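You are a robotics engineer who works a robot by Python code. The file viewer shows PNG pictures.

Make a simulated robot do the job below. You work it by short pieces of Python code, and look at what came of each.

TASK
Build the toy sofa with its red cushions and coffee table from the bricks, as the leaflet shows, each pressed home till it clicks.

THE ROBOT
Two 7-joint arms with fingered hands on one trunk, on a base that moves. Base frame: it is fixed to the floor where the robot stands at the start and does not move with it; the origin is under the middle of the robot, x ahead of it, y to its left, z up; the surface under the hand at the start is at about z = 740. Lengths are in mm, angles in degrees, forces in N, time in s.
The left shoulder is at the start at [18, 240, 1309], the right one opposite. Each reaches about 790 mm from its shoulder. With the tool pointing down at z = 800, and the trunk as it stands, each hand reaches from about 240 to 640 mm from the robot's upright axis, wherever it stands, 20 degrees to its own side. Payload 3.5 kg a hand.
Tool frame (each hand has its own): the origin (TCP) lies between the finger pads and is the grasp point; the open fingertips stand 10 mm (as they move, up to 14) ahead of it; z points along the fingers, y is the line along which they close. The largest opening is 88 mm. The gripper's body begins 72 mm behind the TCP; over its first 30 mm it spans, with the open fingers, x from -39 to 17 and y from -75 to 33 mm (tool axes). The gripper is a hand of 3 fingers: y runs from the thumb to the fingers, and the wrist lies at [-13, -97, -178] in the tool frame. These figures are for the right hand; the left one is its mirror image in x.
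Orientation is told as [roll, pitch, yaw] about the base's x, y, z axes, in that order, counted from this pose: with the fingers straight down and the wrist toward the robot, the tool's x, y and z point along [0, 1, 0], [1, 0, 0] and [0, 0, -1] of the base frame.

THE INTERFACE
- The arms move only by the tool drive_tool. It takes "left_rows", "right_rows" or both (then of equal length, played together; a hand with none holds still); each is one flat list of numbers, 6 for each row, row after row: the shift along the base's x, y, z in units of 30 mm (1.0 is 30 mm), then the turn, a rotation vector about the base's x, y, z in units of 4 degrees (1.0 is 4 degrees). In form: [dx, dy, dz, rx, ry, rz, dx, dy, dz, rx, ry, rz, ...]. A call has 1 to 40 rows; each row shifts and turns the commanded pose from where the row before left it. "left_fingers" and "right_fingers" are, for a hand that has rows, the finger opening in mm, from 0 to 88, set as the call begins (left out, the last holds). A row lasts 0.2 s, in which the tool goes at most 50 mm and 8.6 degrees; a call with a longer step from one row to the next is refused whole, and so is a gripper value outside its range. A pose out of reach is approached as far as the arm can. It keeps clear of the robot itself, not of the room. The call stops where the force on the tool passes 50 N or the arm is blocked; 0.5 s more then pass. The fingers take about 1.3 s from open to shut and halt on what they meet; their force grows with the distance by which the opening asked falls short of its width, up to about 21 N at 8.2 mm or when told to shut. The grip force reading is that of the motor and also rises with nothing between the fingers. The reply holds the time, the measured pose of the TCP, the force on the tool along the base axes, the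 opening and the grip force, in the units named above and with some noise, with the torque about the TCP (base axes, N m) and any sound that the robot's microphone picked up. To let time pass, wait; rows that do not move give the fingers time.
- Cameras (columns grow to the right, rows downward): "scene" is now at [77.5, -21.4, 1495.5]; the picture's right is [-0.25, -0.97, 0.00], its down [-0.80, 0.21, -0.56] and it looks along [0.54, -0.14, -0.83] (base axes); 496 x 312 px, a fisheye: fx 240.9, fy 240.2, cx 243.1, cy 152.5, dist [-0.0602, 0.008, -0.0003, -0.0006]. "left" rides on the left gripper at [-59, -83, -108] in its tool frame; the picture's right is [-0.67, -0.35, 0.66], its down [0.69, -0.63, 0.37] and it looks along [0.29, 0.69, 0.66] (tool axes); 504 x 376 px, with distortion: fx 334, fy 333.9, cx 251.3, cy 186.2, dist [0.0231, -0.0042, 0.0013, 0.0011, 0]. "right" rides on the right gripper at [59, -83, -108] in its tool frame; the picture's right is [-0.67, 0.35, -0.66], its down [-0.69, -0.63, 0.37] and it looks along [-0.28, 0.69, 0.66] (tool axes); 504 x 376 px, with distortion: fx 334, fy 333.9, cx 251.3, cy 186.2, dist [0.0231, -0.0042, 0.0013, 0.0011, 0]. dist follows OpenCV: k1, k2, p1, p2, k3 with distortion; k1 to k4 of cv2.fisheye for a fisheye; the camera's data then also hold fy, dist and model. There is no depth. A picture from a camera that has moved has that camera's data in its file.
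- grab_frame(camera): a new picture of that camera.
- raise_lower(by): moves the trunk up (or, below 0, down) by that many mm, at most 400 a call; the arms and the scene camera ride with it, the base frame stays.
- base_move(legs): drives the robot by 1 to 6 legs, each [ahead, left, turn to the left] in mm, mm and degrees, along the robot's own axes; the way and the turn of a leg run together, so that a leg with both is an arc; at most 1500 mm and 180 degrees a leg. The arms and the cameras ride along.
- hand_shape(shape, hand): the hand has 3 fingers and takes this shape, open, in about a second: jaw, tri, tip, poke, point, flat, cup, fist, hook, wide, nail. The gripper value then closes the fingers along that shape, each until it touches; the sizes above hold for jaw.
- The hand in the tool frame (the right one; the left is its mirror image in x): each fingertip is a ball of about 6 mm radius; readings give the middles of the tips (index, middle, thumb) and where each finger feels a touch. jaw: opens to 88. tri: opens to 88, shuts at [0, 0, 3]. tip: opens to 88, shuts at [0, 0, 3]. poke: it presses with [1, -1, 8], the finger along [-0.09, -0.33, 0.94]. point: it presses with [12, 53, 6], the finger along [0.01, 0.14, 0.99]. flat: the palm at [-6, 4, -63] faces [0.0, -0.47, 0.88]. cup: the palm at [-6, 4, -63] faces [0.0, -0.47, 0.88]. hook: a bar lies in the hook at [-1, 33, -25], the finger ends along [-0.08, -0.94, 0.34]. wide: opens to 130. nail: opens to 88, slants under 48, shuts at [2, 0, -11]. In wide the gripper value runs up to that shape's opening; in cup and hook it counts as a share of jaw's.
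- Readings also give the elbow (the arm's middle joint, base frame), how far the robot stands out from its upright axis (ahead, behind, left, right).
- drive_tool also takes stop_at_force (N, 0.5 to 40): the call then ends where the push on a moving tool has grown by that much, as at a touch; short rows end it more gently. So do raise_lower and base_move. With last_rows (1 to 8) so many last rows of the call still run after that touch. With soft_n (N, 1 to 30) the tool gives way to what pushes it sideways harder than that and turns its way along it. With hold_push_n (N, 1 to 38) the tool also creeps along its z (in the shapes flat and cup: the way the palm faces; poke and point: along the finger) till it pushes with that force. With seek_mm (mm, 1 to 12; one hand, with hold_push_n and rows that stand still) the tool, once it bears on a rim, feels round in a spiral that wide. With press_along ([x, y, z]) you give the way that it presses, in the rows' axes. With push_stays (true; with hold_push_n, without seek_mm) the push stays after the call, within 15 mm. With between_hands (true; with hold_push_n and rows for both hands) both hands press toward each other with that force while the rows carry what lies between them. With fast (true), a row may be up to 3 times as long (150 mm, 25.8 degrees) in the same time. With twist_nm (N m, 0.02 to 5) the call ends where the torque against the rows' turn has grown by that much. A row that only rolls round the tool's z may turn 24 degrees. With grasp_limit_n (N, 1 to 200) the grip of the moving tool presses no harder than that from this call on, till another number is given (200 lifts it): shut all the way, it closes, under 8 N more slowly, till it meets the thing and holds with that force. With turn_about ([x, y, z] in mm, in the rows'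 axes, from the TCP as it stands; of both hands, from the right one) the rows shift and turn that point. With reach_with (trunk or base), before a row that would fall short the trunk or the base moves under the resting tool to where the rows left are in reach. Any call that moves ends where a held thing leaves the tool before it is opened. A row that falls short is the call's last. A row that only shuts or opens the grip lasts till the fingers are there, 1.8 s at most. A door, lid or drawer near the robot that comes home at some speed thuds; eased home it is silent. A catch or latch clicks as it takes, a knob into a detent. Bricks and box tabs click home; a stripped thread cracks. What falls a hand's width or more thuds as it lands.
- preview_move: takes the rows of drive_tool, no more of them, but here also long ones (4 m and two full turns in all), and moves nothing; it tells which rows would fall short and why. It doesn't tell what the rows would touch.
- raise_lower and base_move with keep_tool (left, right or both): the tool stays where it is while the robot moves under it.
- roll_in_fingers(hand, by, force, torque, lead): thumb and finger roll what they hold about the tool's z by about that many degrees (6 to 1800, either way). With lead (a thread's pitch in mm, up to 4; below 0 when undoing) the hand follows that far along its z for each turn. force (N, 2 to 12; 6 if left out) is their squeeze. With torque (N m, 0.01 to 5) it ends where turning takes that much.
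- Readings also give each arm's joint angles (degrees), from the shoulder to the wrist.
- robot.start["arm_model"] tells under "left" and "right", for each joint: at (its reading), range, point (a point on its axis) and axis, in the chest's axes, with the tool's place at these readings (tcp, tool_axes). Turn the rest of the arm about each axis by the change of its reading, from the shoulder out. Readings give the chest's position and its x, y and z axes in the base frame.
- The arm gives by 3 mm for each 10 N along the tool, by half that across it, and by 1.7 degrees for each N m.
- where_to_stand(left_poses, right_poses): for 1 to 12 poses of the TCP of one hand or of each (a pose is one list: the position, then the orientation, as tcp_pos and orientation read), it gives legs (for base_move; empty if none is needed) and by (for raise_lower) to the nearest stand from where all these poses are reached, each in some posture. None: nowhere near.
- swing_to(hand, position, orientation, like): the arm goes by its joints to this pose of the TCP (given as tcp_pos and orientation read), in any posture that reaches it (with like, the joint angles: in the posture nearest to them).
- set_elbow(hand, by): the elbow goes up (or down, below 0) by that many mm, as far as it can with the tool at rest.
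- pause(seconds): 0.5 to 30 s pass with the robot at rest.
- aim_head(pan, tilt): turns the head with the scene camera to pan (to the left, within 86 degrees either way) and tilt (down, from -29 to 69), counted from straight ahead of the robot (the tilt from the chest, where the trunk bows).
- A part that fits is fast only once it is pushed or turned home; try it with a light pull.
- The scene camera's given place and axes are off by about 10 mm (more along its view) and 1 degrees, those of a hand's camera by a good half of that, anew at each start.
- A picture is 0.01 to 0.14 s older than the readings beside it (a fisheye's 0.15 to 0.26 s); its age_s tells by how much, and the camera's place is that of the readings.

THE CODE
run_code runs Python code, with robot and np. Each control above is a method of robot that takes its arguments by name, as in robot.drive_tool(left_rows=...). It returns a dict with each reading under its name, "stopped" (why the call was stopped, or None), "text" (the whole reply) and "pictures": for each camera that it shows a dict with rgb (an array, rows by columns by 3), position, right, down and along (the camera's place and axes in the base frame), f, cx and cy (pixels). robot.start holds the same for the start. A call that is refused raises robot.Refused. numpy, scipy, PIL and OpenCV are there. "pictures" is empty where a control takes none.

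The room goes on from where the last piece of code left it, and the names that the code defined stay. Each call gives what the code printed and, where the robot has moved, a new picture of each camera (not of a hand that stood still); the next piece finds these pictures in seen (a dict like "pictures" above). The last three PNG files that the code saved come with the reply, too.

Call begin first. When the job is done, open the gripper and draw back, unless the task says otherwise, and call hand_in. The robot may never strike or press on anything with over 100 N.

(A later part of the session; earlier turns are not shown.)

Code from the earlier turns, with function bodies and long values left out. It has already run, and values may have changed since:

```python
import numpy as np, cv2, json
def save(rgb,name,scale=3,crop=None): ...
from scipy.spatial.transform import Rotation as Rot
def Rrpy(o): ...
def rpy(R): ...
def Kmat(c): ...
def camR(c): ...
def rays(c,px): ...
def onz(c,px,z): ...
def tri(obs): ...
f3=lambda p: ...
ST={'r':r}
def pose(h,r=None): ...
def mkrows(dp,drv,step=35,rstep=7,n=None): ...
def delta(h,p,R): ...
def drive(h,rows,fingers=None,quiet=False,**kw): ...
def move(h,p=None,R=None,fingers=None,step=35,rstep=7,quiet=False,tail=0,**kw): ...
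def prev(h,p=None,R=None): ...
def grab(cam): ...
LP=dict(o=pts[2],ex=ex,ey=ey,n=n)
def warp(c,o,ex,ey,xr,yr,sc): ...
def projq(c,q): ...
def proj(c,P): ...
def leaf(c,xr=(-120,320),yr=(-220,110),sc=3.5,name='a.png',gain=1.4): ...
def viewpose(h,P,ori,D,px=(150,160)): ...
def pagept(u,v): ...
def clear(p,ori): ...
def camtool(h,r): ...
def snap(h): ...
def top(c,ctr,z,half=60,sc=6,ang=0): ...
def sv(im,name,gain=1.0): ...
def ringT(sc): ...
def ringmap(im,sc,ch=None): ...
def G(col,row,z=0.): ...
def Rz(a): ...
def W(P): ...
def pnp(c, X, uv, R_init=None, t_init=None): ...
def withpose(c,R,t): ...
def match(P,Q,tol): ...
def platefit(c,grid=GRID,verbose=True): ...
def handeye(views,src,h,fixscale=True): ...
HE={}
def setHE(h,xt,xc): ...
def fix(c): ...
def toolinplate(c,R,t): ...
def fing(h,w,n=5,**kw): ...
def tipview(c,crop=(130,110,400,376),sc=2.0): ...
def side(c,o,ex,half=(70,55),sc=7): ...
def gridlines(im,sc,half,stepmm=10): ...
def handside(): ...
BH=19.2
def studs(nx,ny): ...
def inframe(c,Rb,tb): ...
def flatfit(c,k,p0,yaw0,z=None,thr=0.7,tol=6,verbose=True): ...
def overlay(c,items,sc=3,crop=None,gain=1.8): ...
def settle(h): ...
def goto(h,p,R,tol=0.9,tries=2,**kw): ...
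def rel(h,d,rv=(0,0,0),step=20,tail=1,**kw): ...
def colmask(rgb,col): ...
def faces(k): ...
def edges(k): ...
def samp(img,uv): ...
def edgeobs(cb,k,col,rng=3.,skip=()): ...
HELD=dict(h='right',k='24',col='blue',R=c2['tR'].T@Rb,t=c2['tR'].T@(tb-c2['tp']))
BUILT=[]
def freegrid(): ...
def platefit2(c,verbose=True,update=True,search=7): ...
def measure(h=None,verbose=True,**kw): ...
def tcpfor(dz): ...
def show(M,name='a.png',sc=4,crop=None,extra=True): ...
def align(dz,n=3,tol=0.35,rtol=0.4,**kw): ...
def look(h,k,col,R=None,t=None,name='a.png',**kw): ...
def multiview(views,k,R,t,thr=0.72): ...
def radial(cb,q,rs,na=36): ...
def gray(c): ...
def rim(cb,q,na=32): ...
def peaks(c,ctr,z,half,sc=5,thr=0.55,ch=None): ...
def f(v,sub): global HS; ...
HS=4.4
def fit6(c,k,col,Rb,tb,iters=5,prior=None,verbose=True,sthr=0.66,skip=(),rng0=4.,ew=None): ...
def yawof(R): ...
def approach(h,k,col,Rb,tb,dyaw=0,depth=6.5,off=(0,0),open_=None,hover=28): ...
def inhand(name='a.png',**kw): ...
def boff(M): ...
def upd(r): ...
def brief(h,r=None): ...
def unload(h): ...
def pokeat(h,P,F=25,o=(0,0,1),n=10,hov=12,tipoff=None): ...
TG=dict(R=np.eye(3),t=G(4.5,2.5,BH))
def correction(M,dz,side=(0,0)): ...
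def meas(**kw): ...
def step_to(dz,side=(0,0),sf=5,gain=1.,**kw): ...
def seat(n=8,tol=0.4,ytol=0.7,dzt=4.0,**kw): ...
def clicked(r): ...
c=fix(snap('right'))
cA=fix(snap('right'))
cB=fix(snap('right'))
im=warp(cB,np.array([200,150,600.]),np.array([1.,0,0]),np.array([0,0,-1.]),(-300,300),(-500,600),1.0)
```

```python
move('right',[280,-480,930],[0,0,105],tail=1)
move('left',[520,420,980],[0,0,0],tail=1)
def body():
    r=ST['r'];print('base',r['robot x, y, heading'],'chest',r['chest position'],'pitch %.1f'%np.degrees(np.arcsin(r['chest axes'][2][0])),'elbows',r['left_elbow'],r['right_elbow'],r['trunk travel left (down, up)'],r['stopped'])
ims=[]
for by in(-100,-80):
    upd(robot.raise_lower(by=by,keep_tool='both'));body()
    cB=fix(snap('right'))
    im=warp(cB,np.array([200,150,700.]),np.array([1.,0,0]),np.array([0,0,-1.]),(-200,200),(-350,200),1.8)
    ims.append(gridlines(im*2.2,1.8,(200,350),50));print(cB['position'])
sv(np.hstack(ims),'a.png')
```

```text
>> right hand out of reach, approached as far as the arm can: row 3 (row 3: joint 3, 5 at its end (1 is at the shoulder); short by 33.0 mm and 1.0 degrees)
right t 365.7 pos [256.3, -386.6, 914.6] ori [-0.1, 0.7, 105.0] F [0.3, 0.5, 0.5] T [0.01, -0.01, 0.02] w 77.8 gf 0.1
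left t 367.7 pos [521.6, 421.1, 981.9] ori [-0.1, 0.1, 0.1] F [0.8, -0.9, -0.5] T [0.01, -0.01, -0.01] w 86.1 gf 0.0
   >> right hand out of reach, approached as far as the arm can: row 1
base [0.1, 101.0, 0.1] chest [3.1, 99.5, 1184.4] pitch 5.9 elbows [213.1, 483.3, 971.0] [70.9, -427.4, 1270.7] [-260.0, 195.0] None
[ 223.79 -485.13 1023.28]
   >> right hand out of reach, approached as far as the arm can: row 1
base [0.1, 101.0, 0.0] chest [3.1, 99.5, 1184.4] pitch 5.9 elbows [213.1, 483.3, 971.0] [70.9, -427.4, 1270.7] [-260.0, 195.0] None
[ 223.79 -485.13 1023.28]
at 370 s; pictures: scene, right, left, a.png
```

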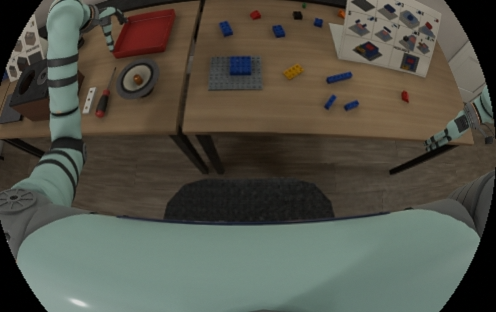

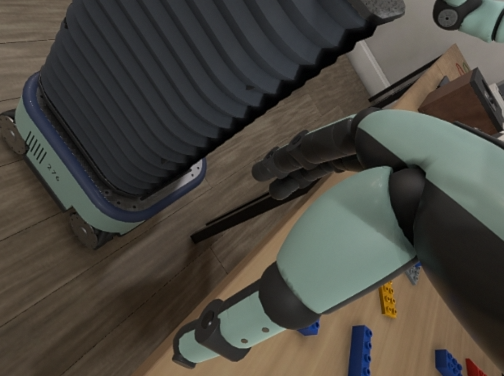

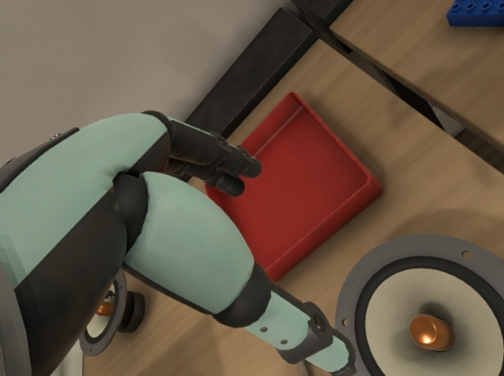

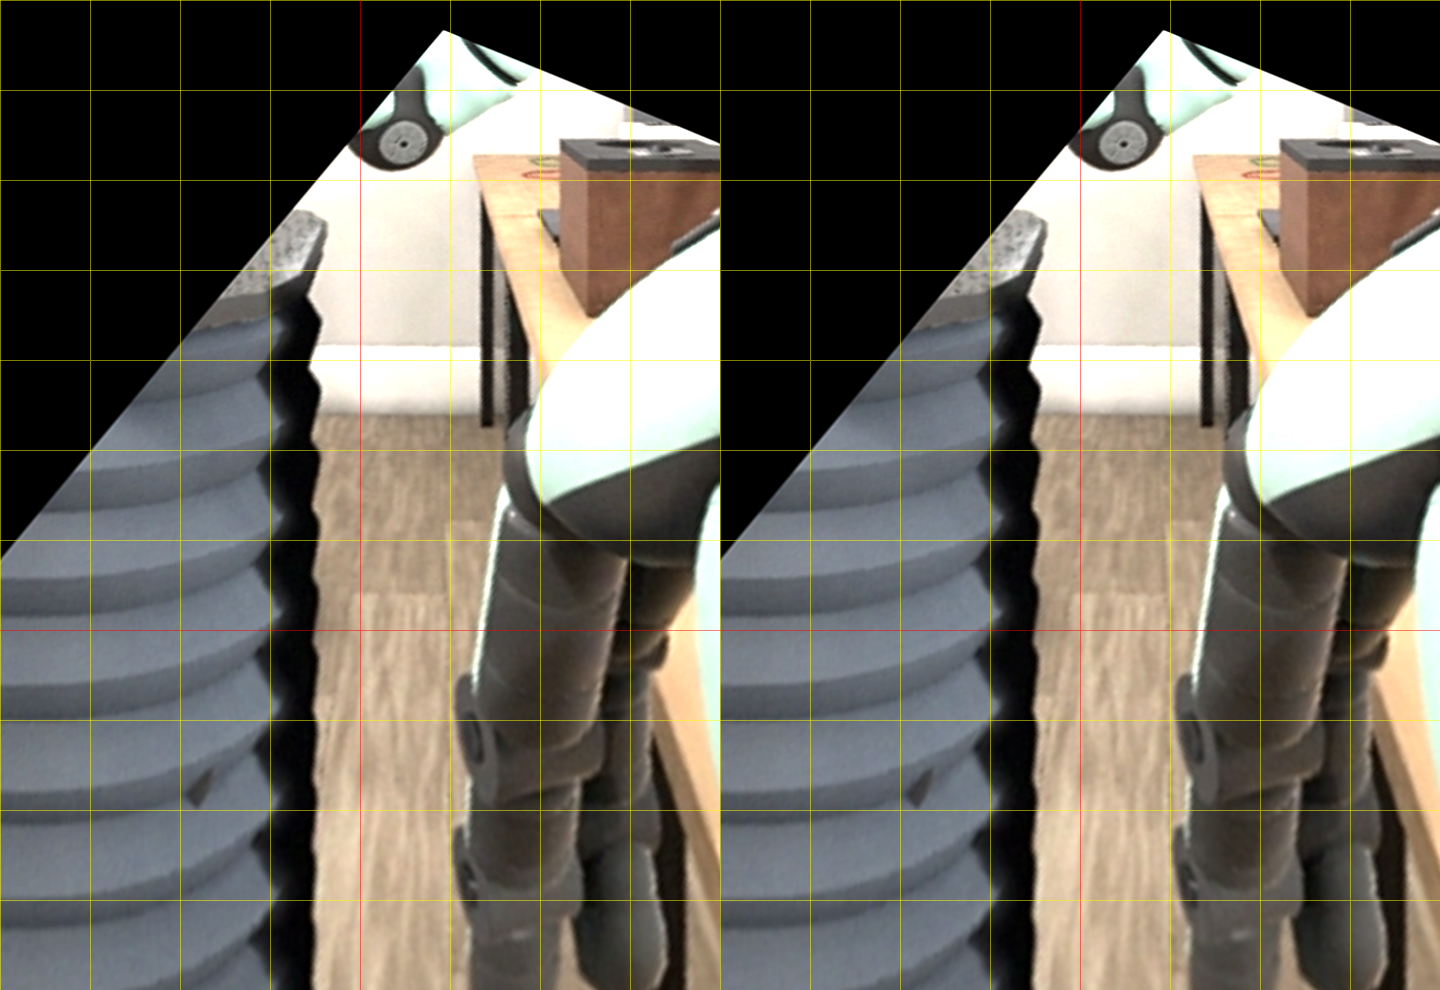

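```python
move('right',[430,-250,930],[0,0,40],tail=1);body()
for by in(-100,-80):
    upd(robot.raise_lower(by=by,keep_tool='both'));body()
upd(robot.aim_head(pan=0,tilt=55));brief('right');brief('left')
```

```text
right t 372.5 pos [430.3, -249.7, 931.5] ori [-0.2, 0.1, 39.9] F [-0.7, 0.1, -0.9] T [0.0, 0.01, 0.02] w 77.8 gf 0.1
base [0.1, 101.0, 0.1] chest [3.9, 100.4, 1180.1] pitch 6.1 elbows [214.6, 483.4, 965.6] [144.3, -408.0, 1278.4] [-260.0, 195.0] None
base [0.1, 101.0, 0.0] chest [41.9, 100.2, 1076.3] pitch 13.3 elbows [271.3, 547.3, 941.8] [98.5, -426.8, 1162.0] [-160.0, 295.0] None
base [0.1, 101.0, 0.0] chest [80.9, 100.6, 985.7] pitch 21.2 elbows [299.1, 592.6, 952.8] [98.5, -422.2, 1050.4] [-80.0, 375.0] None
right t 377.8 pos [430.3, -249.5, 931.1] ori [-0.2, 0.1, 39.9] F [1.1, -0.3, -0.2] T [-0.04, 0.02, -0.02] w 77.8 gf 0.0
left t 377.8 pos [520.1, 421.6, 980.4] ori [-0.1, 0.0, 0.1] F [0.9, -0.3, 0.2] T [0.01, 0.0, 0.01] w 86.1 gf 0.1
at 378 s; pictures: scene, right
```

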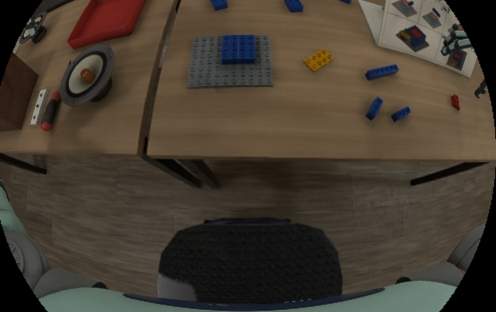

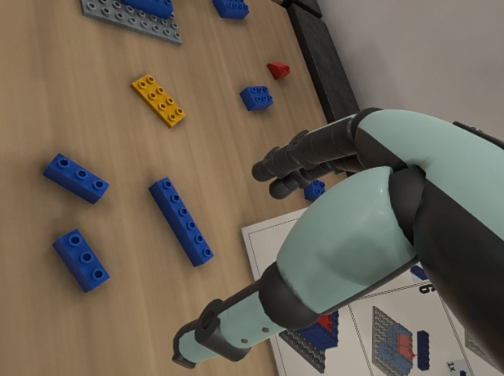

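```python
upd(robot.aim_head(pan=0,tilt=38))
move('left',[660,200,850],[0,0,10],tail=2);body()
c=fix(snap('left'));B,a=flatfit(c,'24',(722,167),18)
sv(overlay(c,[('24',Rz(a),B,(255,0,0))],3),'a.png')
prev('left',B-[0,0,7],[0,0,a])
```

```text
left t 381.4 pos [659.7, 200.3, 850.4] ori [0.4, -0.3, 10.0] F [0.76, 0.07, -0.31] T [0.0, -0.01, -0.01] w 86.1 gf 0.0
base [0.1, 101.0, 0.1] chest [82.4, 101.5, 984.6] pitch 21.3 elbows [422.8, 405.9, 890.3] [97.0, -425.6, 1049.2] [-80.0, 375.0] None
24 n 8 at [729.94 172.04] yaw 18.91 scale 0.9999 rms 0.04
every row is in reach
left fingertips at the last pose, as now bent (base frame): [[779.0, 181.0, 752.0], [775.0, 195.0, 751.0], [683.0, 155.0, 754.0]]
at 382 s; pictures: scene, left, a.png
```

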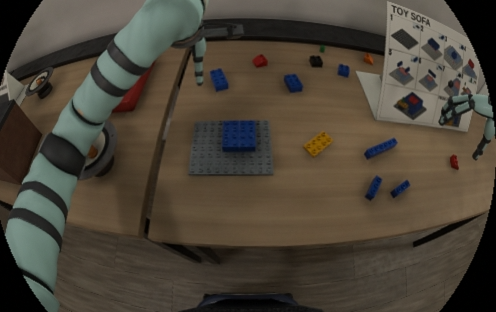

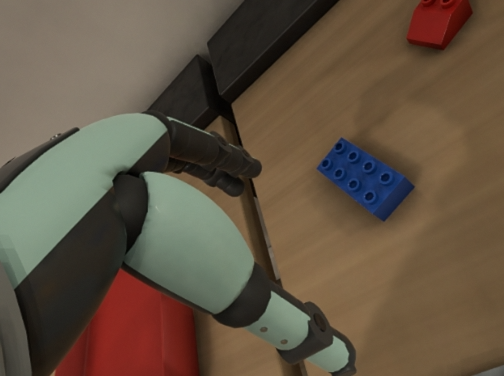

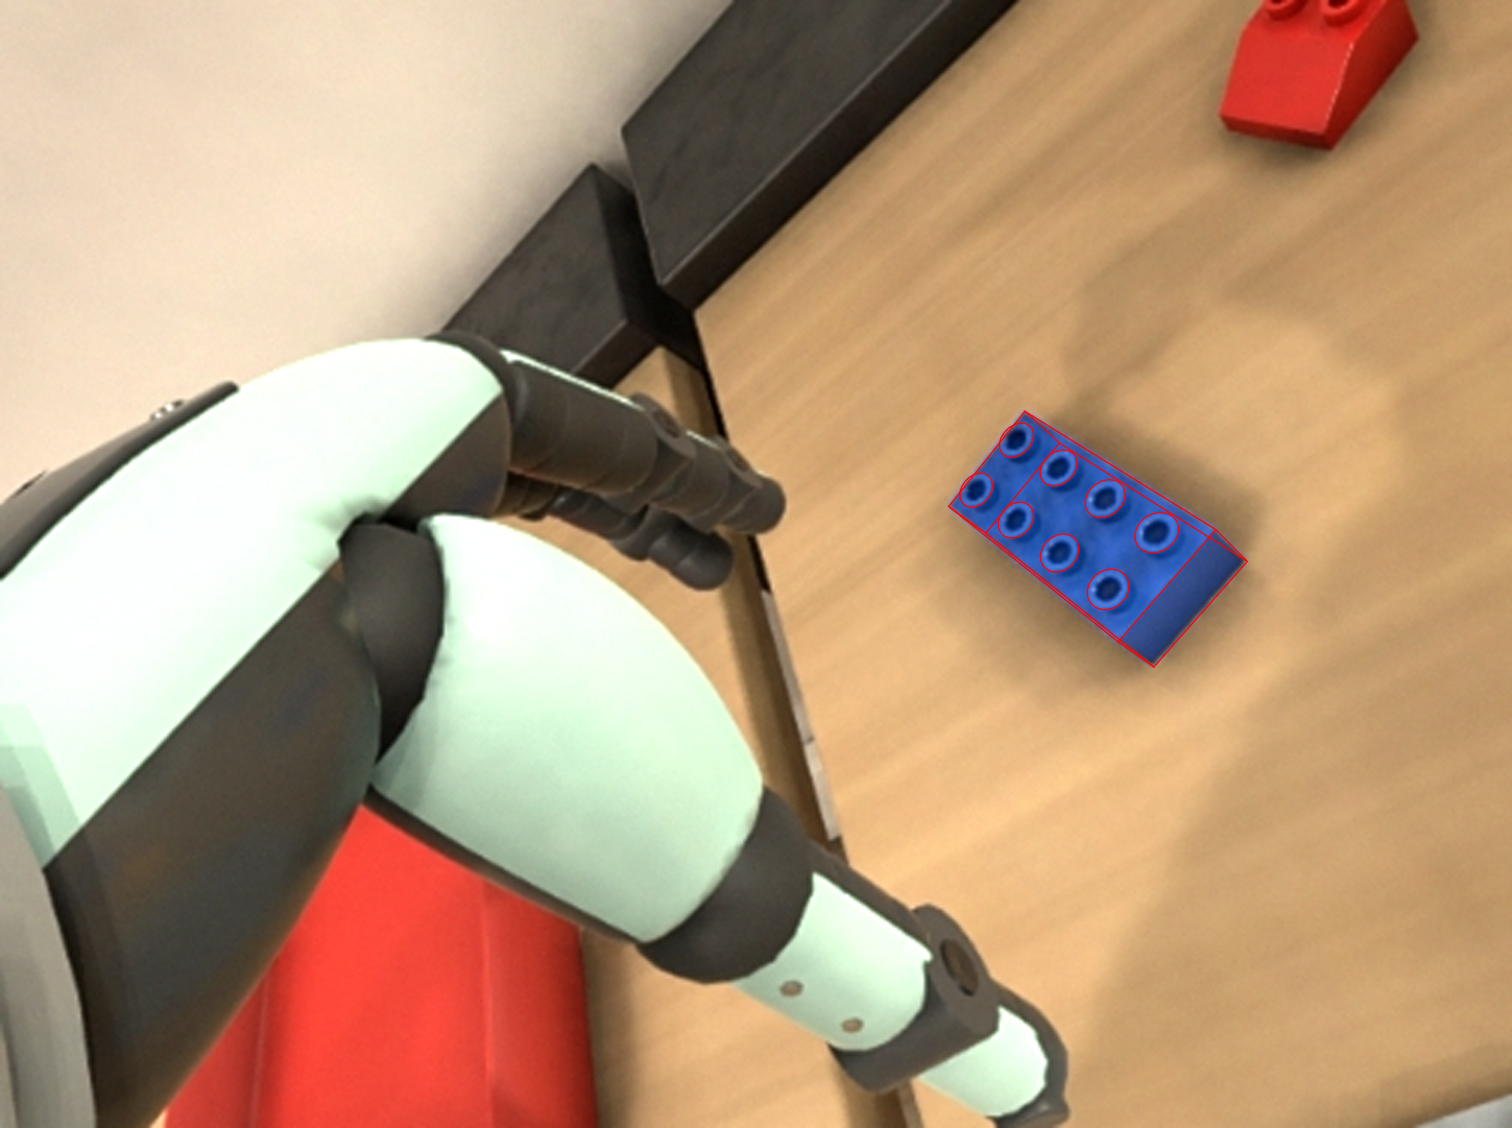

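```python
upd(robot.set_elbow(hand='left',by=100));body()
move('left',B+[0,0,45],[0,0,a],tail=1,quiet=True);body()
if ST['r']['left_elbow'][2]>880:
    c,Rb,tb=approach('left','24','blue',Rz(a),B);body()
    fing('left',0,8);brief('left')
    rel('left',(0,0,70),step=12)
    inhand();body()
```

```text
base [0.1, 101.0, 0.0] chest [82.5, 101.2, 984.7] pitch 21.3 elbows [421.6, 447.7, 988.3] [97.0, -425.6, 1049.2] [-80.0, 375.0] None
base [0.1, 101.0, 0.1] chest [82.7, 101.1, 984.7] pitch 21.3 elbows [442.0, 371.1, 963.5] [97.0, -425.6, 1049.2] [-80.0, 375.0] None
fit 24 studs 7 edge pts 168 at [730.64 171.39 760.5 ] rpy [ 0.07 -0.08 19.03]
fit 24 studs 7 edge pts 153 at [731.18 171.33 760.4 ] rpy [ 0.14 -0.04 19.07]
fit 24 studs 5 edge pts 126 at [730.26 172.47 760.9 ] rpy [ 0.31 -0.06 19.07]
fit 24 studs 4 edge pts 123 at [730.5  172.14 759.85] rpy [ 0.1  -0.11 19.  ]
in tool [ 0.77  0.28 -5.65]
base [0.1, 101.0, 0.0] chest [82.7, 101.0, 984.9] pitch 21.3 elbows [439.6, 369.5, 941.6] [97.0, -425.6, 1049.2] [-80.0, 375.0] None
left t 393.8 pos [730.5, 171.3, 754.2] ori [-0.3, 0.0, 19.3] F [0.14, 0.04, -0.17] T [0.01, 0.01, -0.01] w 57.8 gf 21.1
left t 395.4 pos [729.8, 171.7, 822.7] ori [-0.3, 0.0, 19.3] F [-0.5, 0.1, 0.2] T [-0.03, 0.03, 0.0] w 57.8 gf 21.5
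fit 24 studs 6 edge pts 122 at [728.73 172.02 828.26] rpy [-0.18 -0.16 18.4 ]
in tool [ 0.76 -0.96 -5.57] tips [[-6.6, 33.7, 3.0], [7.1, 35.0, 2.3], [-0.2, -36.0, 3.2]] touch [[-7.4, 31.2, 3.2], [8.1, 30.8, 2.8], [-0.6, -31.8, 3.1]]
base [0.1, 101.0, 0.0] chest [82.0, 100.6, 984.0] pitch 21.3 elbows [442.7, 369.3, 975.9] [97.0, -425.6, 1049.2] [-80.0, 375.0] None
at 396 s; pictures: scene, left, a.png
```

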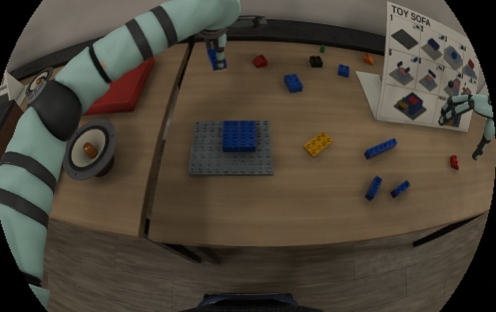

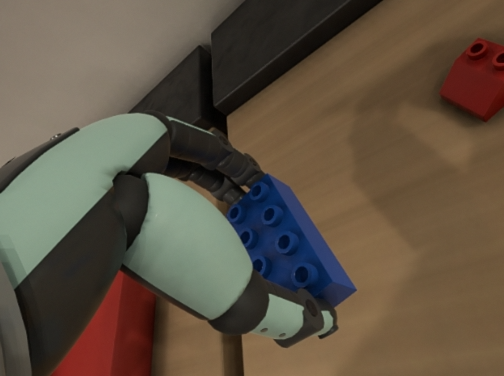

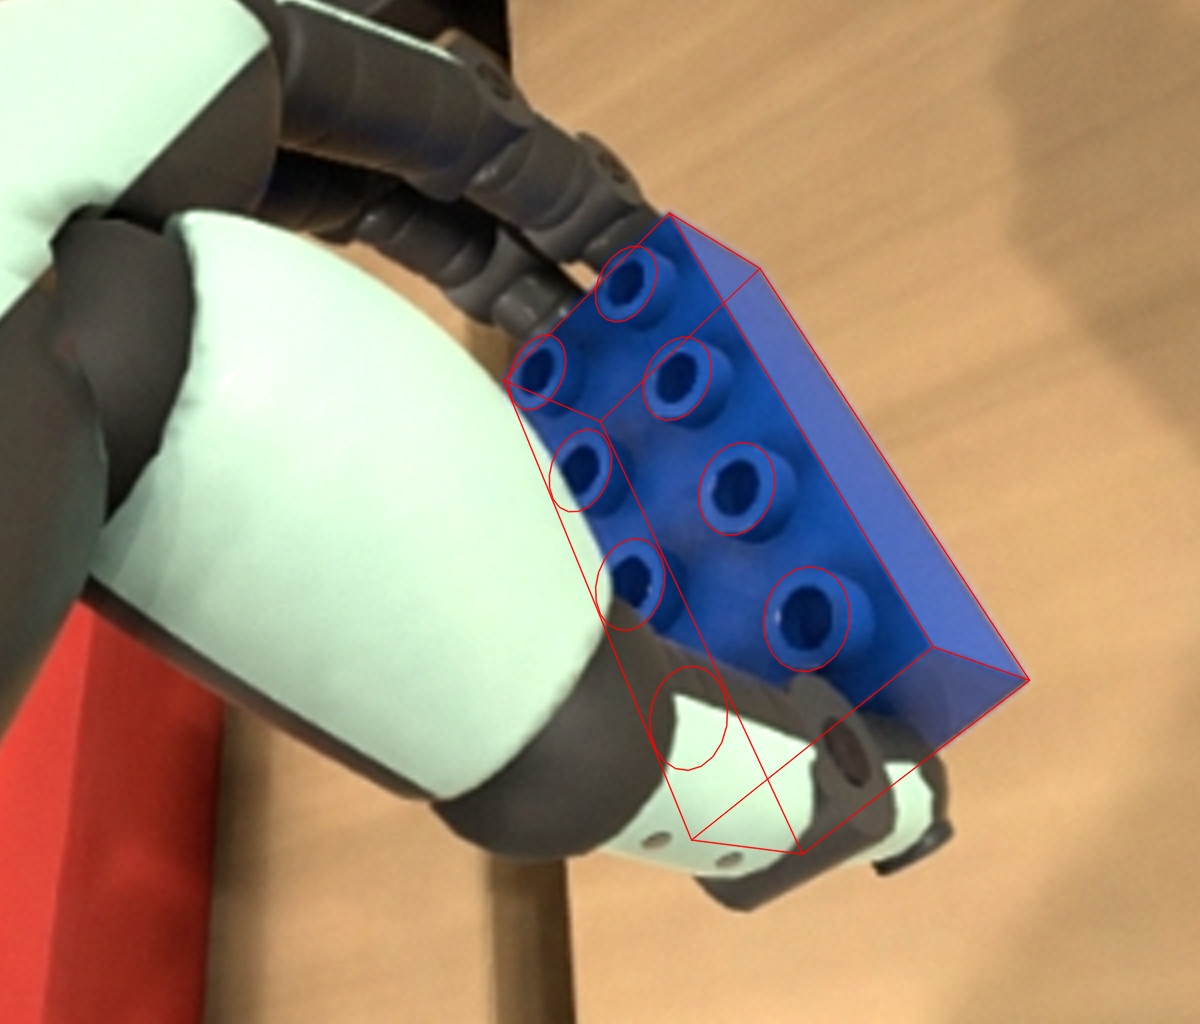

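```python
def roterr(M): return Rot.from_matrix(M['Rb']@TG['R'].T).as_euler('xyz',degrees=True)
def seat(n=10,tol=0.4,ytol=0.7,Fp=6,**kw):
    h=HELD['h'];M=ST['M']
    for i in range(n):
        b=boff(M);e=roterr(M)
        if (np.hypot(*b[:2])<tol and abs(e[2])<ytol and b[2]<5.6 and abs(e[:2]).max()<1.6) or (b[2]<3.85 and np.hypot(*b[:2])<0.6 and abs(e[2])<1.2):
            drive(h,[0]*6*6,hold_push_n=Fp,quiet=True,press_along=[0,0,-1]);M=meas(**kw)
            if boff(M)[2]<3.85: return True
            dp,drv=correction(M,4.4);dp[2]+=0.3*ST['r'][h+'_mean force'][2];drive(h,mkrows(dp,drv)+[0]*6,quiet=True);M=meas(**kw);continue
        dp,drv=correction(M,4.6);dp[2]+=0.3*max(0,ST['r'][h+'_mean force'][2]-0.5)
        drive(h,mkrows(dp*0.85,drv*0.85,step=5)+[0]*6,quiet=True);M=meas(**kw)
    return False
TG=dict(R=np.eye(3),t=G(2.5,2.5,BH))
p,R=tcpfor(45);goto('left',p,R);brief('left');body()
M=measure();show(M,'b.png')
step_to(28,(0,3));step_to(7,(0,2.5));body()
ok=seat();print(ok);show(ST['M'])
```

```text
left t 399.5 pos [550.4, 165.8, 808.7] ori [-0.2, 0.3, 1.0] F [0.3, -0.4, -0.4] T [0.02, 0.01, -0.02] w 57.8 gf 21.0
base [0.1, 101.0, 0.0] chest [83.7, 100.3, 983.7] pitch 21.4 elbows [417.1, 462.6, 978.5] [99.5, -427.1, 1045.4] [-80.0, 375.0] None
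plate n 39 rms 0.10 at [533.25 134.22 748.31] rpy [0.01 0.09 0.1 ]
 held: studs 6 edges 123 in tool [ 0.51 -1.12 -5.88] | off target [ 0.01 -0.03 47.  ] rot [0.18 0.24 0.02]
  n34 s7 e120 bottom [ 0.18  2.83 28.66] rot [-0.38 -0.16 -0.05] tool [ 0.62 -0.92 -5.58] F [-0.03, -0.1, -0.12] plate [533.94 135.09] 0.16
  n32 s7 e71 bottom [-0.24  2.25  7.42] rot [ 0.32  0.54 -0.46] tool [ 0.74 -1.05 -6.17] F [-0.16, -0.26, -0.27] plate [534.28 134.68] 0.16
base [0.1, 101.0, 0.0] chest [83.7, 100.3, 983.7] pitch 21.4 elbows [412.1, 466.1, 949.8] [99.5, -427.1, 1045.4] [-80.0, 375.0] None
  n31 s7 e66 bottom [ 0.07 -0.2   4.66] rot [-0.03  0.17  0.03] tool [ 0.76 -1.02 -6.12] F [-0.1, -0.18, -0.18] plate [533.78 135.84] 0.16
  n32 s6 e70 bottom [0.2  0.25 2.92] rot [0.99 0.06 0.04] tool [ 0.52 -1.09 -6.6 ] F [-0.1, 1.29, 5.99] plate [533.98 136.63] 0.32
True
at 407 s; pictures: scene, left, b.png, a.png
```

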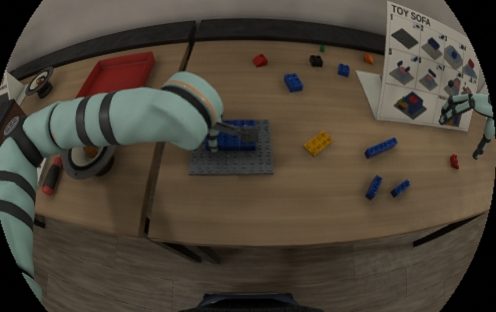

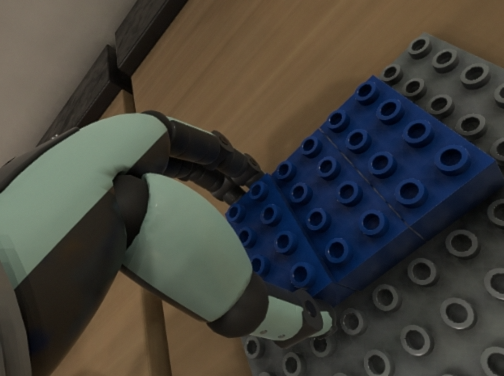

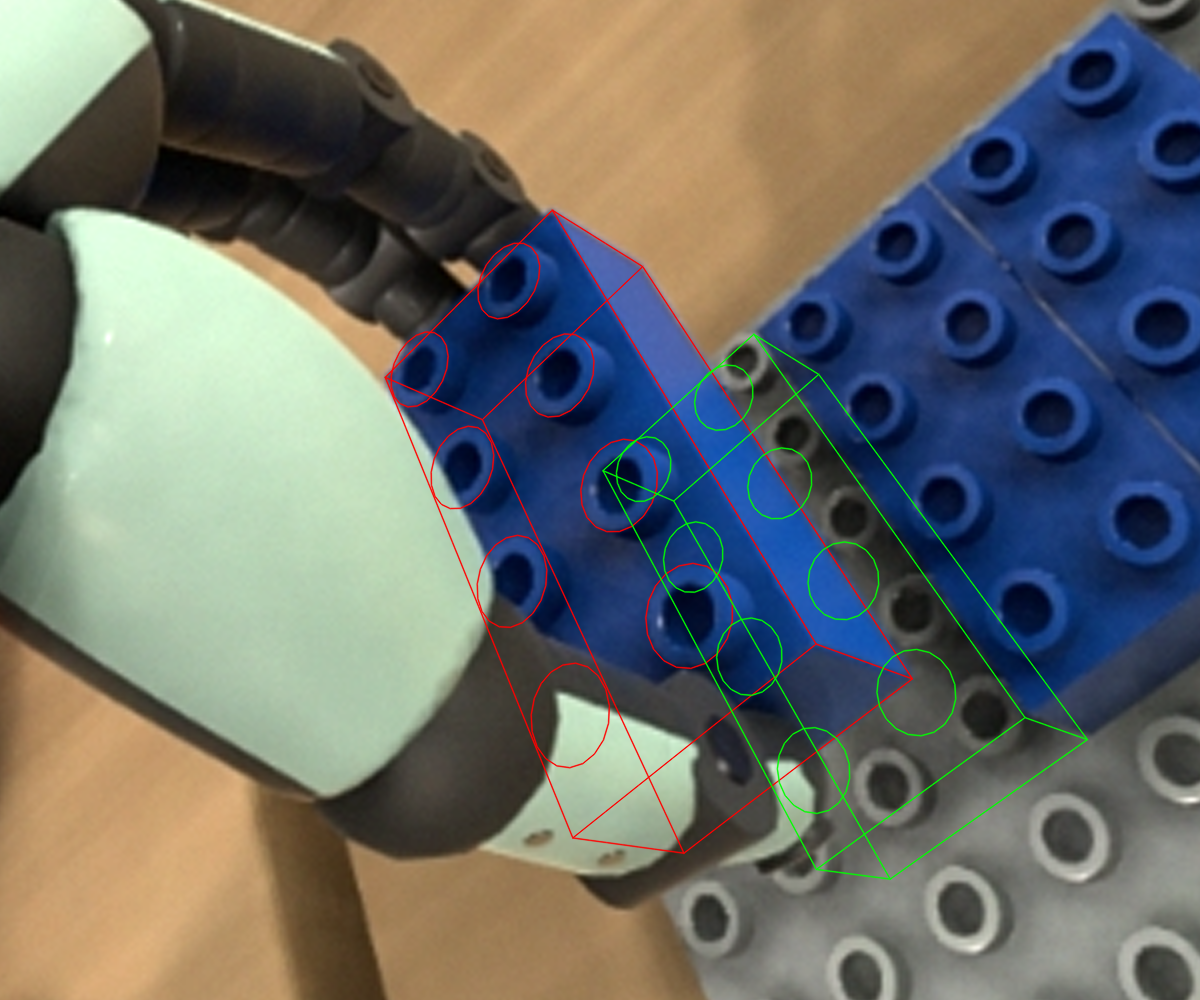

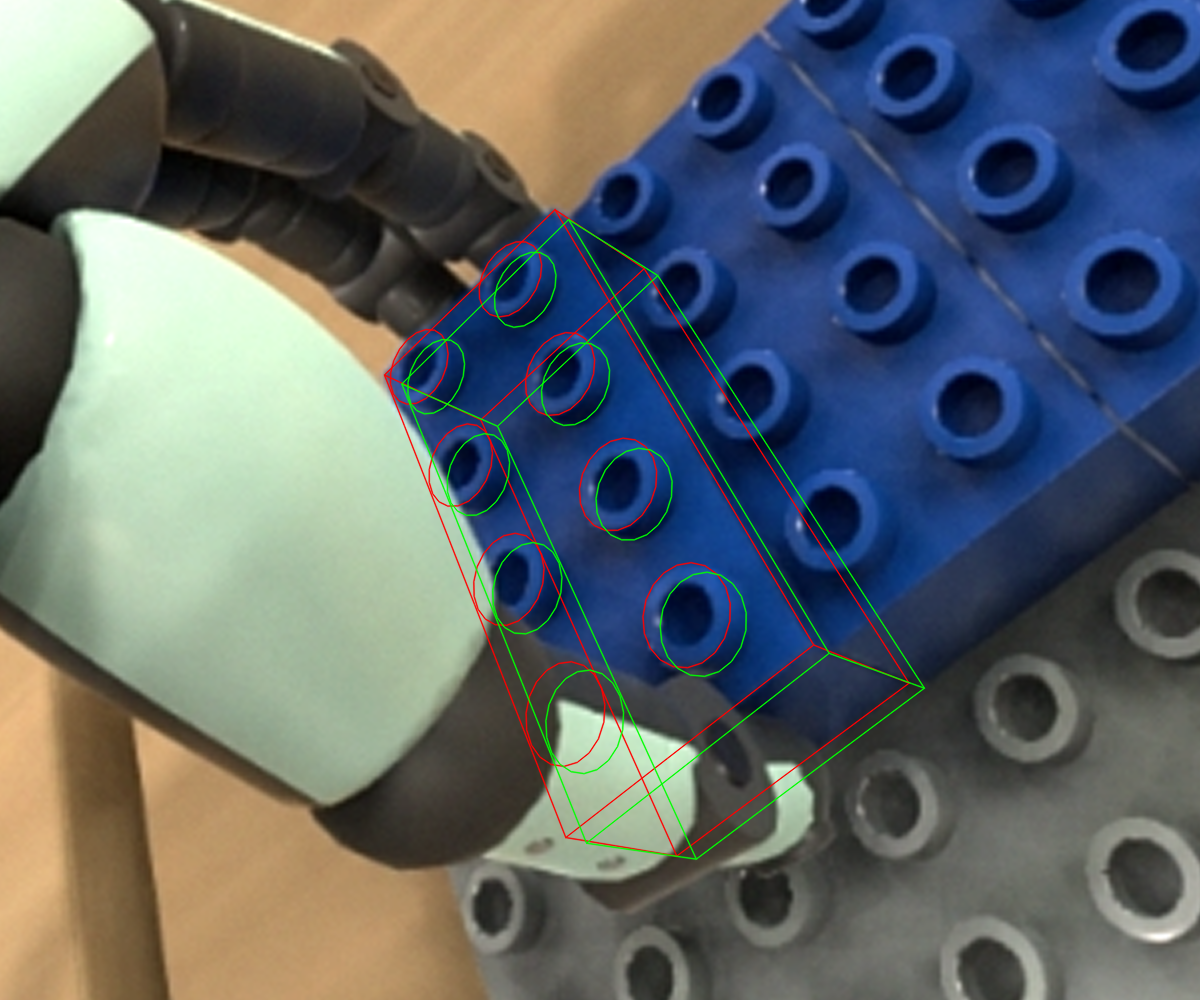

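```python
def press_release(F=24,open_=80,up=45,n=12,**kw):
    h=HELD['h']
    r=drive(h,[0]*6*n,hold_push_n=F,press_along=[0,0,-1]);M=meas(**kw);ck=clicked(r) or clicked(ST['r'])
    unload(h);fing(h,open_,5);rel(h,(0,0,up),step=10)
    M=look(h,HELD['k'],HELD['col'],**kw);print('click',ck);return ck
ck=press_release();body()
```

```text
left t 409.4 pos [551.6, 165.1, 759.5] ori [-0.5, -0.4, 1.5] F [0.13, 1.94, 20.72] T [0.0, 0.2, 0.01] w 54.8 gf 21.2
  n30 s5 e40 bottom [-0.35  0.12  0.56] rot [1.78 0.4  0.24] tool [ 0.47 -1.72 -8.17] F [-0.51, 2.42, 22.12] plate [534.17 134.13] 0.29
left t 413.2 pos [552.7, 166.9, 761.3] ori [-0.4, -0.5, 1.6] F [0.1, -0.8, 2.3] T [0.01, 0.04, -0.01] w 55.1 gf 21.0
left t 416.8 pos [551.4, 167.4, 805.7] ori [-0.4, -0.5, 1.6] F [0.4, -0.2, 0.1] T [0.01, 0.0, -0.04] w 79.4 gf 0.0
plate n 31 rms 0.08 at [534.27 136.52 749.17] rpy [-0.07 -0.14  0.41]
 brick: studs 7 edges 84 off target [ 0.1  -0.42  0.02] rot [ 1.25 -0.13 -0.02]
click False
base [0.1, 101.0, 0.0] chest [81.9, 99.4, 983.7] pitch 21.4 elbows [418.3, 463.3, 974.2] [101.2, -422.1, 1049.2] [-79.0, 376.0] None
at 417 s; pictures: scene, left, a.png
```

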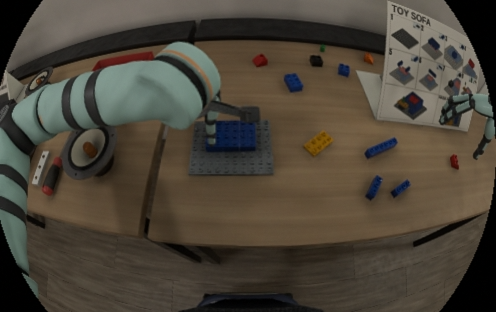

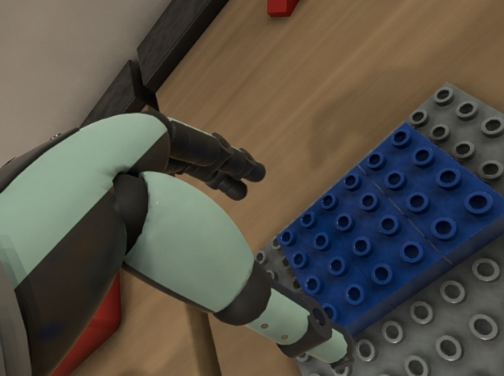

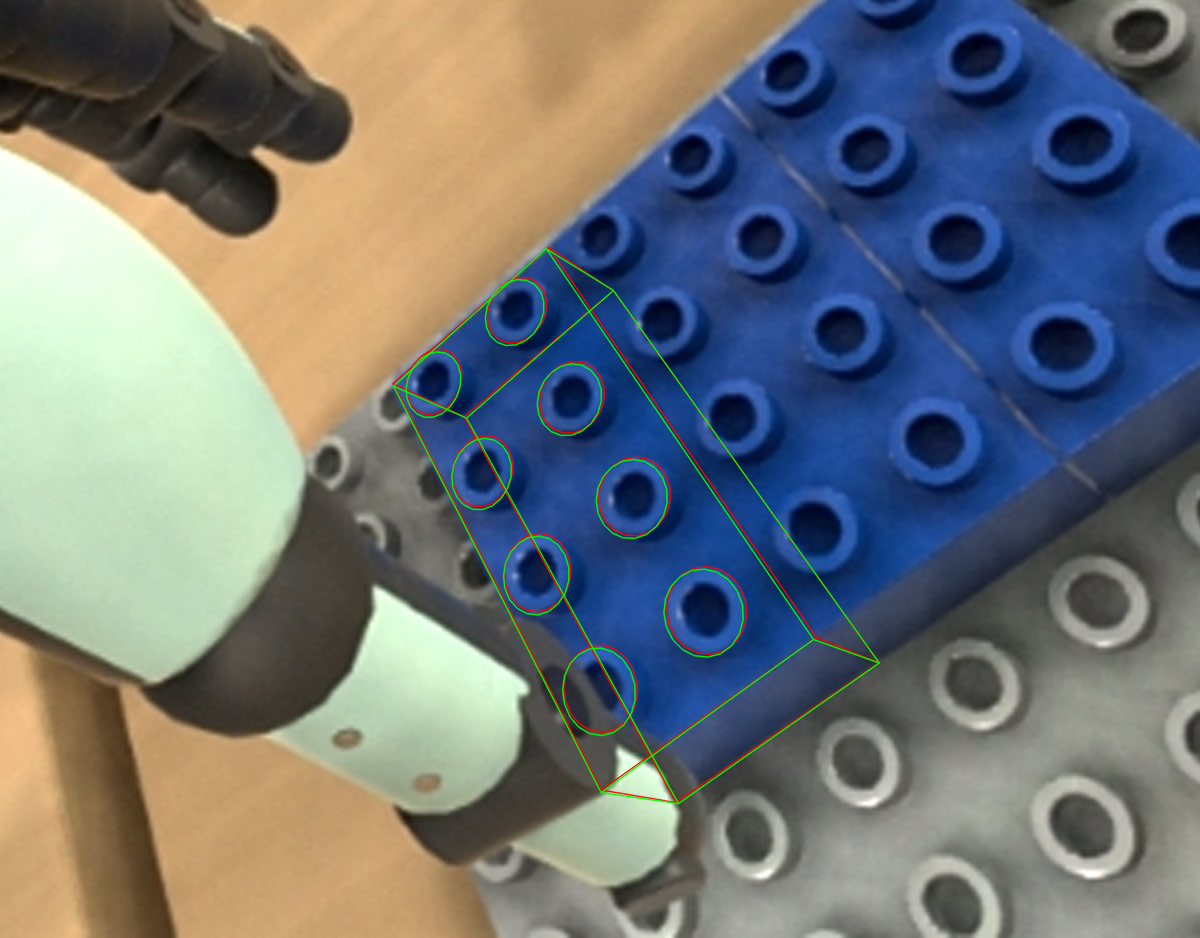

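```python
def pokeshape(h):
    upd(robot.hand_shape(shape='poke',hand=h));r=upd(robot.pause(seconds=1.0));print('tip',r[h+'_fingertips'][0])
pokeshape('left')
r=pokeat('left',W(TG['t']+[0,0,-HS]),F=27,o=(0,0,0))
rel('left',(0,0,45),step=8)
upd(robot.hand_shape(shape='tri',hand='left'))
M=look('left','24','blue');body()
```

```text
tip [-1.9, -1.4, 1.0]
   >> stopped in row 6 (left hand): the force on the tool changed by as much as was asked; the commanded pose now lies on the row's line, as far along as the tool got
left t 423.9 pos [552.3, 171.4, 773.7] ori [0.0, 0.1, 0.0] F [-2.3, -1.1, 1.9] T [0.01, 0.0, -0.01] w 0.1 gf 0.1
touch at dz 2.7308538676492162 [[-0.8, 4.0, 7.2], None, None]
   >> heard: click
left t 426.1 pos [553.2, 170.4, 773.5] ori [-0.3, -0.6, 0.0] F [1.11, 2.94, 23.46] T [-0.08, -0.02, 0.04] w 0.1 gf 0.0
[-2.7, -2.7, 1.9] [[-4.0, 1.4, 8.2], None, None]
left t 428.6 pos [552.6, 170.2, 806.3] ori [0.0, 0.0, 0.2] F [0.4, 0.3, -0.1] T [-0.01, -0.02, 0.01] w 0.1 gf 0.1
plate n 34 rms 0.07 at [542.27 137.89 747.58] rpy [ 0.05 -0.   -2.05]
 brick: studs 8 edges 129 off target [ 0.06 -0.05 -0.13] rot [ 0.23 -0.11 -0.07]
base [0.1, 101.0, 0.0] chest [83.3, 100.2, 983.7] pitch 21.4 elbows [416.4, 466.9, 972.3] [101.9, -422.8, 1049.4] [-79.0, 376.0] None
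at 430 s; pictures: scene, left, a.png
```

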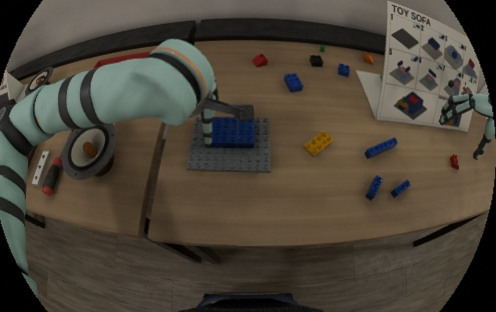

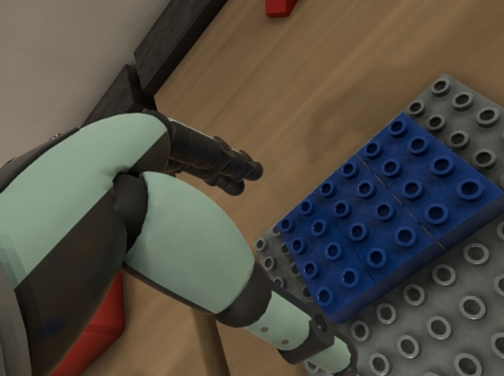

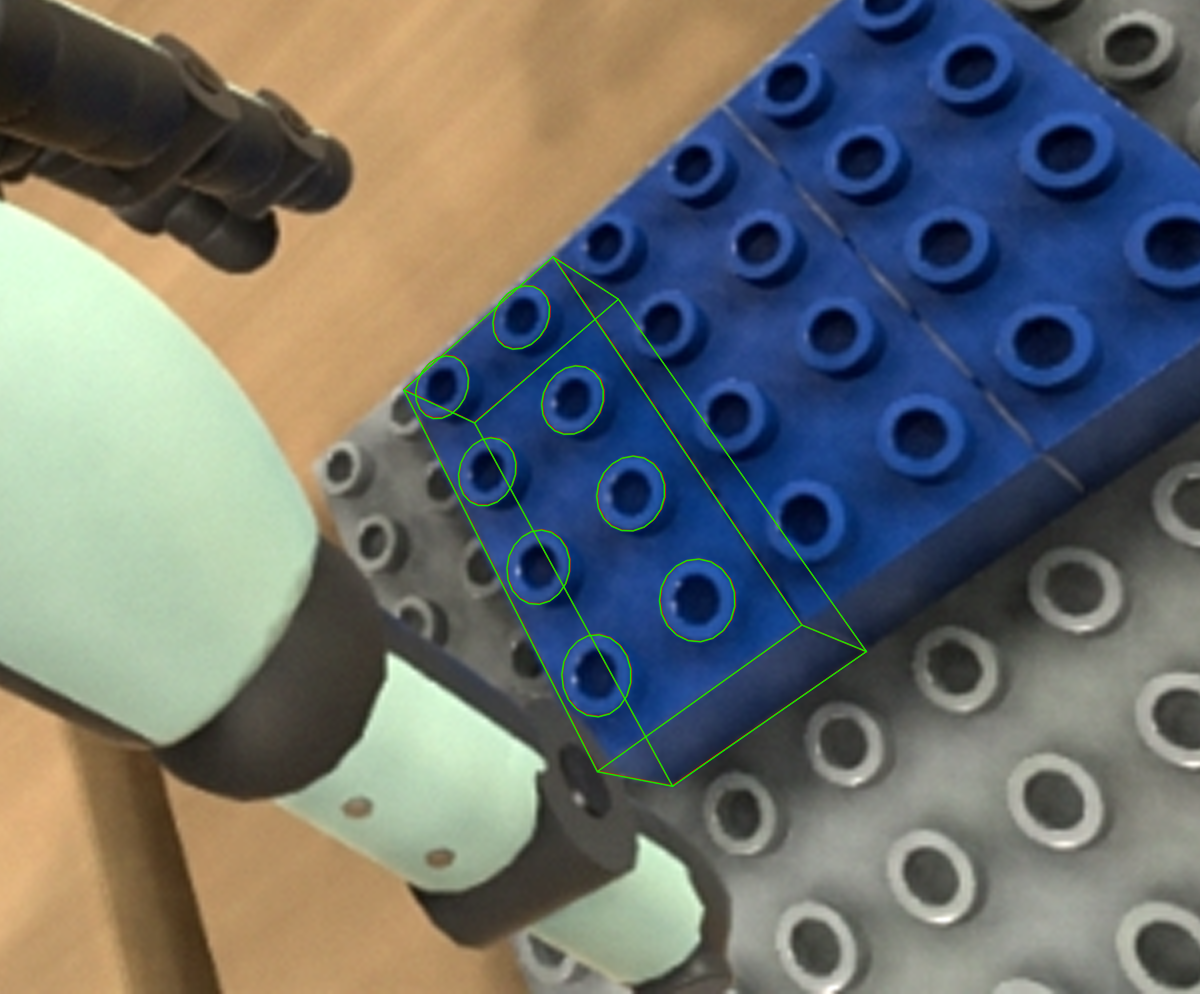

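```python
BUILT.append(('24','blue',TG['R'].copy(),TG['t'].copy()))
move('left',[600,300,900],[0,0,0],tail=0);body()
r=upd(robot.base_move(legs=[[90,0,0]]));body();brief('left');brief('right')
```

```text
left t 431.7 pos [599.9, 299.7, 901.4] ori [-0.2, 0.0, 0.0] F [-0.8, 0.5, -0.1] T [0.0, 0.01, 0.0] w 86.9 gf 0.0
base [0.1, 101.0, 0.0] chest [84.1, 100.2, 982.1] pitch 21.4 elbows [349.9, 552.2, 1019.3] [101.9, -422.8, 1049.4] [-79.0, 376.0] None
base [91.4, 102.5, -0.2] chest [174.9, 101.5, 984.3] pitch 21.4 elbows [441.0, 551.6, 1017.8] [193.1, -425.0, 1048.1] [-79.0, 376.0] None
left t 433.4 pos [689.7, 299.2, 901.1] ori [-0.2, 0.0, -0.4] F [-0.3, 0.4, 0.0] T [-0.01, -0.01, -0.02] w 86.9 gf 0.1
right t 433.4 pos [522.1, -249.4, 931.3] ori [-0.2, 0.1, 39.9] F [0.2, 0.0, -0.5] T [-0.01, 0.02, 0.0] w 77.8 gf 0.0
at 433 s; pictures: scene, right, left
```

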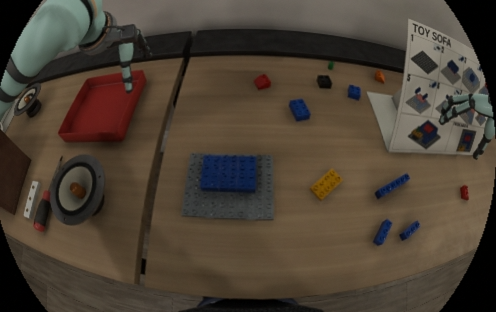

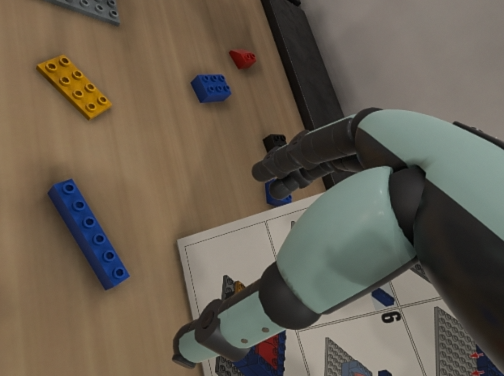

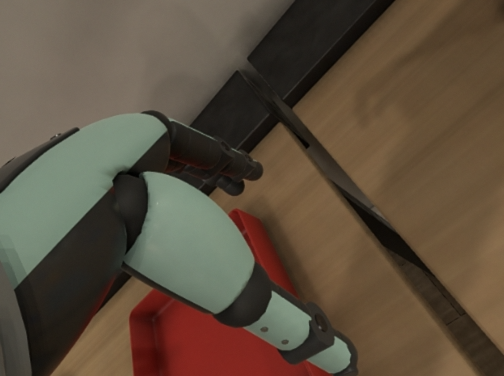

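```python
def leafdist(P):
    d=np.array(P)-LP['o'];u=np.clip(d@LP['ex'],-112,315);v=np.clip(d@LP['ey'],-208,100)
    return np.linalg.norm(d-np.outer(u,LP['ex'])-np.outer(v,LP['ey']),axis=1)
def armclear(h,p=None,o=None):
    p0,R=pose(h)
    if p is not None: p0,R=np.array(p),Rrpy(o)
    sx=1 if h=='right' else -1
    w=p0+R@[-13*sx,-97,-178];e=np.array(ST['r'][h+'_elbow']);cam=p0+R@HE[h]['p']
    box=np.array([[x*sx,y,z] for x in(-39,17) for y in(-75,-20,33) for z in(-72,-102)]+[[x*sx,y,z] for x in(-24,20) for y in(-57,0,62) for z in(0,-40,-70)])@R.T+p0
    print('to leaflet: forearm axis %.0f wrist %.0f hand %.0f cam %.0f'%(leafdist(np.linspace(e,w,12)).min(),leafdist([w])[0],leafdist(box).min(),leafdist([cam])[0]),'elbow',e)
move('right',[560,-80,880],[0,0,0],tail=0,fingers=60);armclear('right')
move('right',[730,-100,850],[-15,0,-16],tail=2);armclear('right')
c=fix(snap('right'));B,a=flatfit(c,'22',(786,-172),-16)
sv(overlay(c,[('22',Rz(a),B,(255,0,0))],3),'a.png')
armclear('right',B-[0,0,7],[-15,0,a]);armclear('right',B+[0,0,40],[-15,0,a])
```

```text
right t 435.8 pos [559.5, -79.8, 878.6] ori [0.0, 0.1, 0.1] F [-0.6, -0.9, -0.3] T [0.01, -0.03, 0.04] w 59.0 gf 0.0
to leaflet: forearm axis 306 wrist 313 hand 123 cam 309 elbow [ 403.1 -370.9 1056.6]
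right t 438.3 pos [730.8, -96.9, 850.7] ori [-15.1, 0.0, -16.2] F [0.21, -0.19, 0.08] T [-0.01, 0.0, 0.0] w 59.2 gf 0.0
to leaflet: forearm axis 185 wrist 211 hand 94 cam 226 elbow [ 489.4 -284.6 1026.1]
22 n 4 at [ 786.24 -171.53] yaw -17.97 scale 1.0147 rms 0.06
to leaflet: forearm axis 92 wrist 104 hand 57 cam 153 elbow [ 489.4 -284.6 1026.1]
to leaflet: forearm axis 106 wrist 112 hand 47 cam 148 elbow [ 489.4 -284.6 1026.1]
at 439 s; pictures: scene, right, a.png
```

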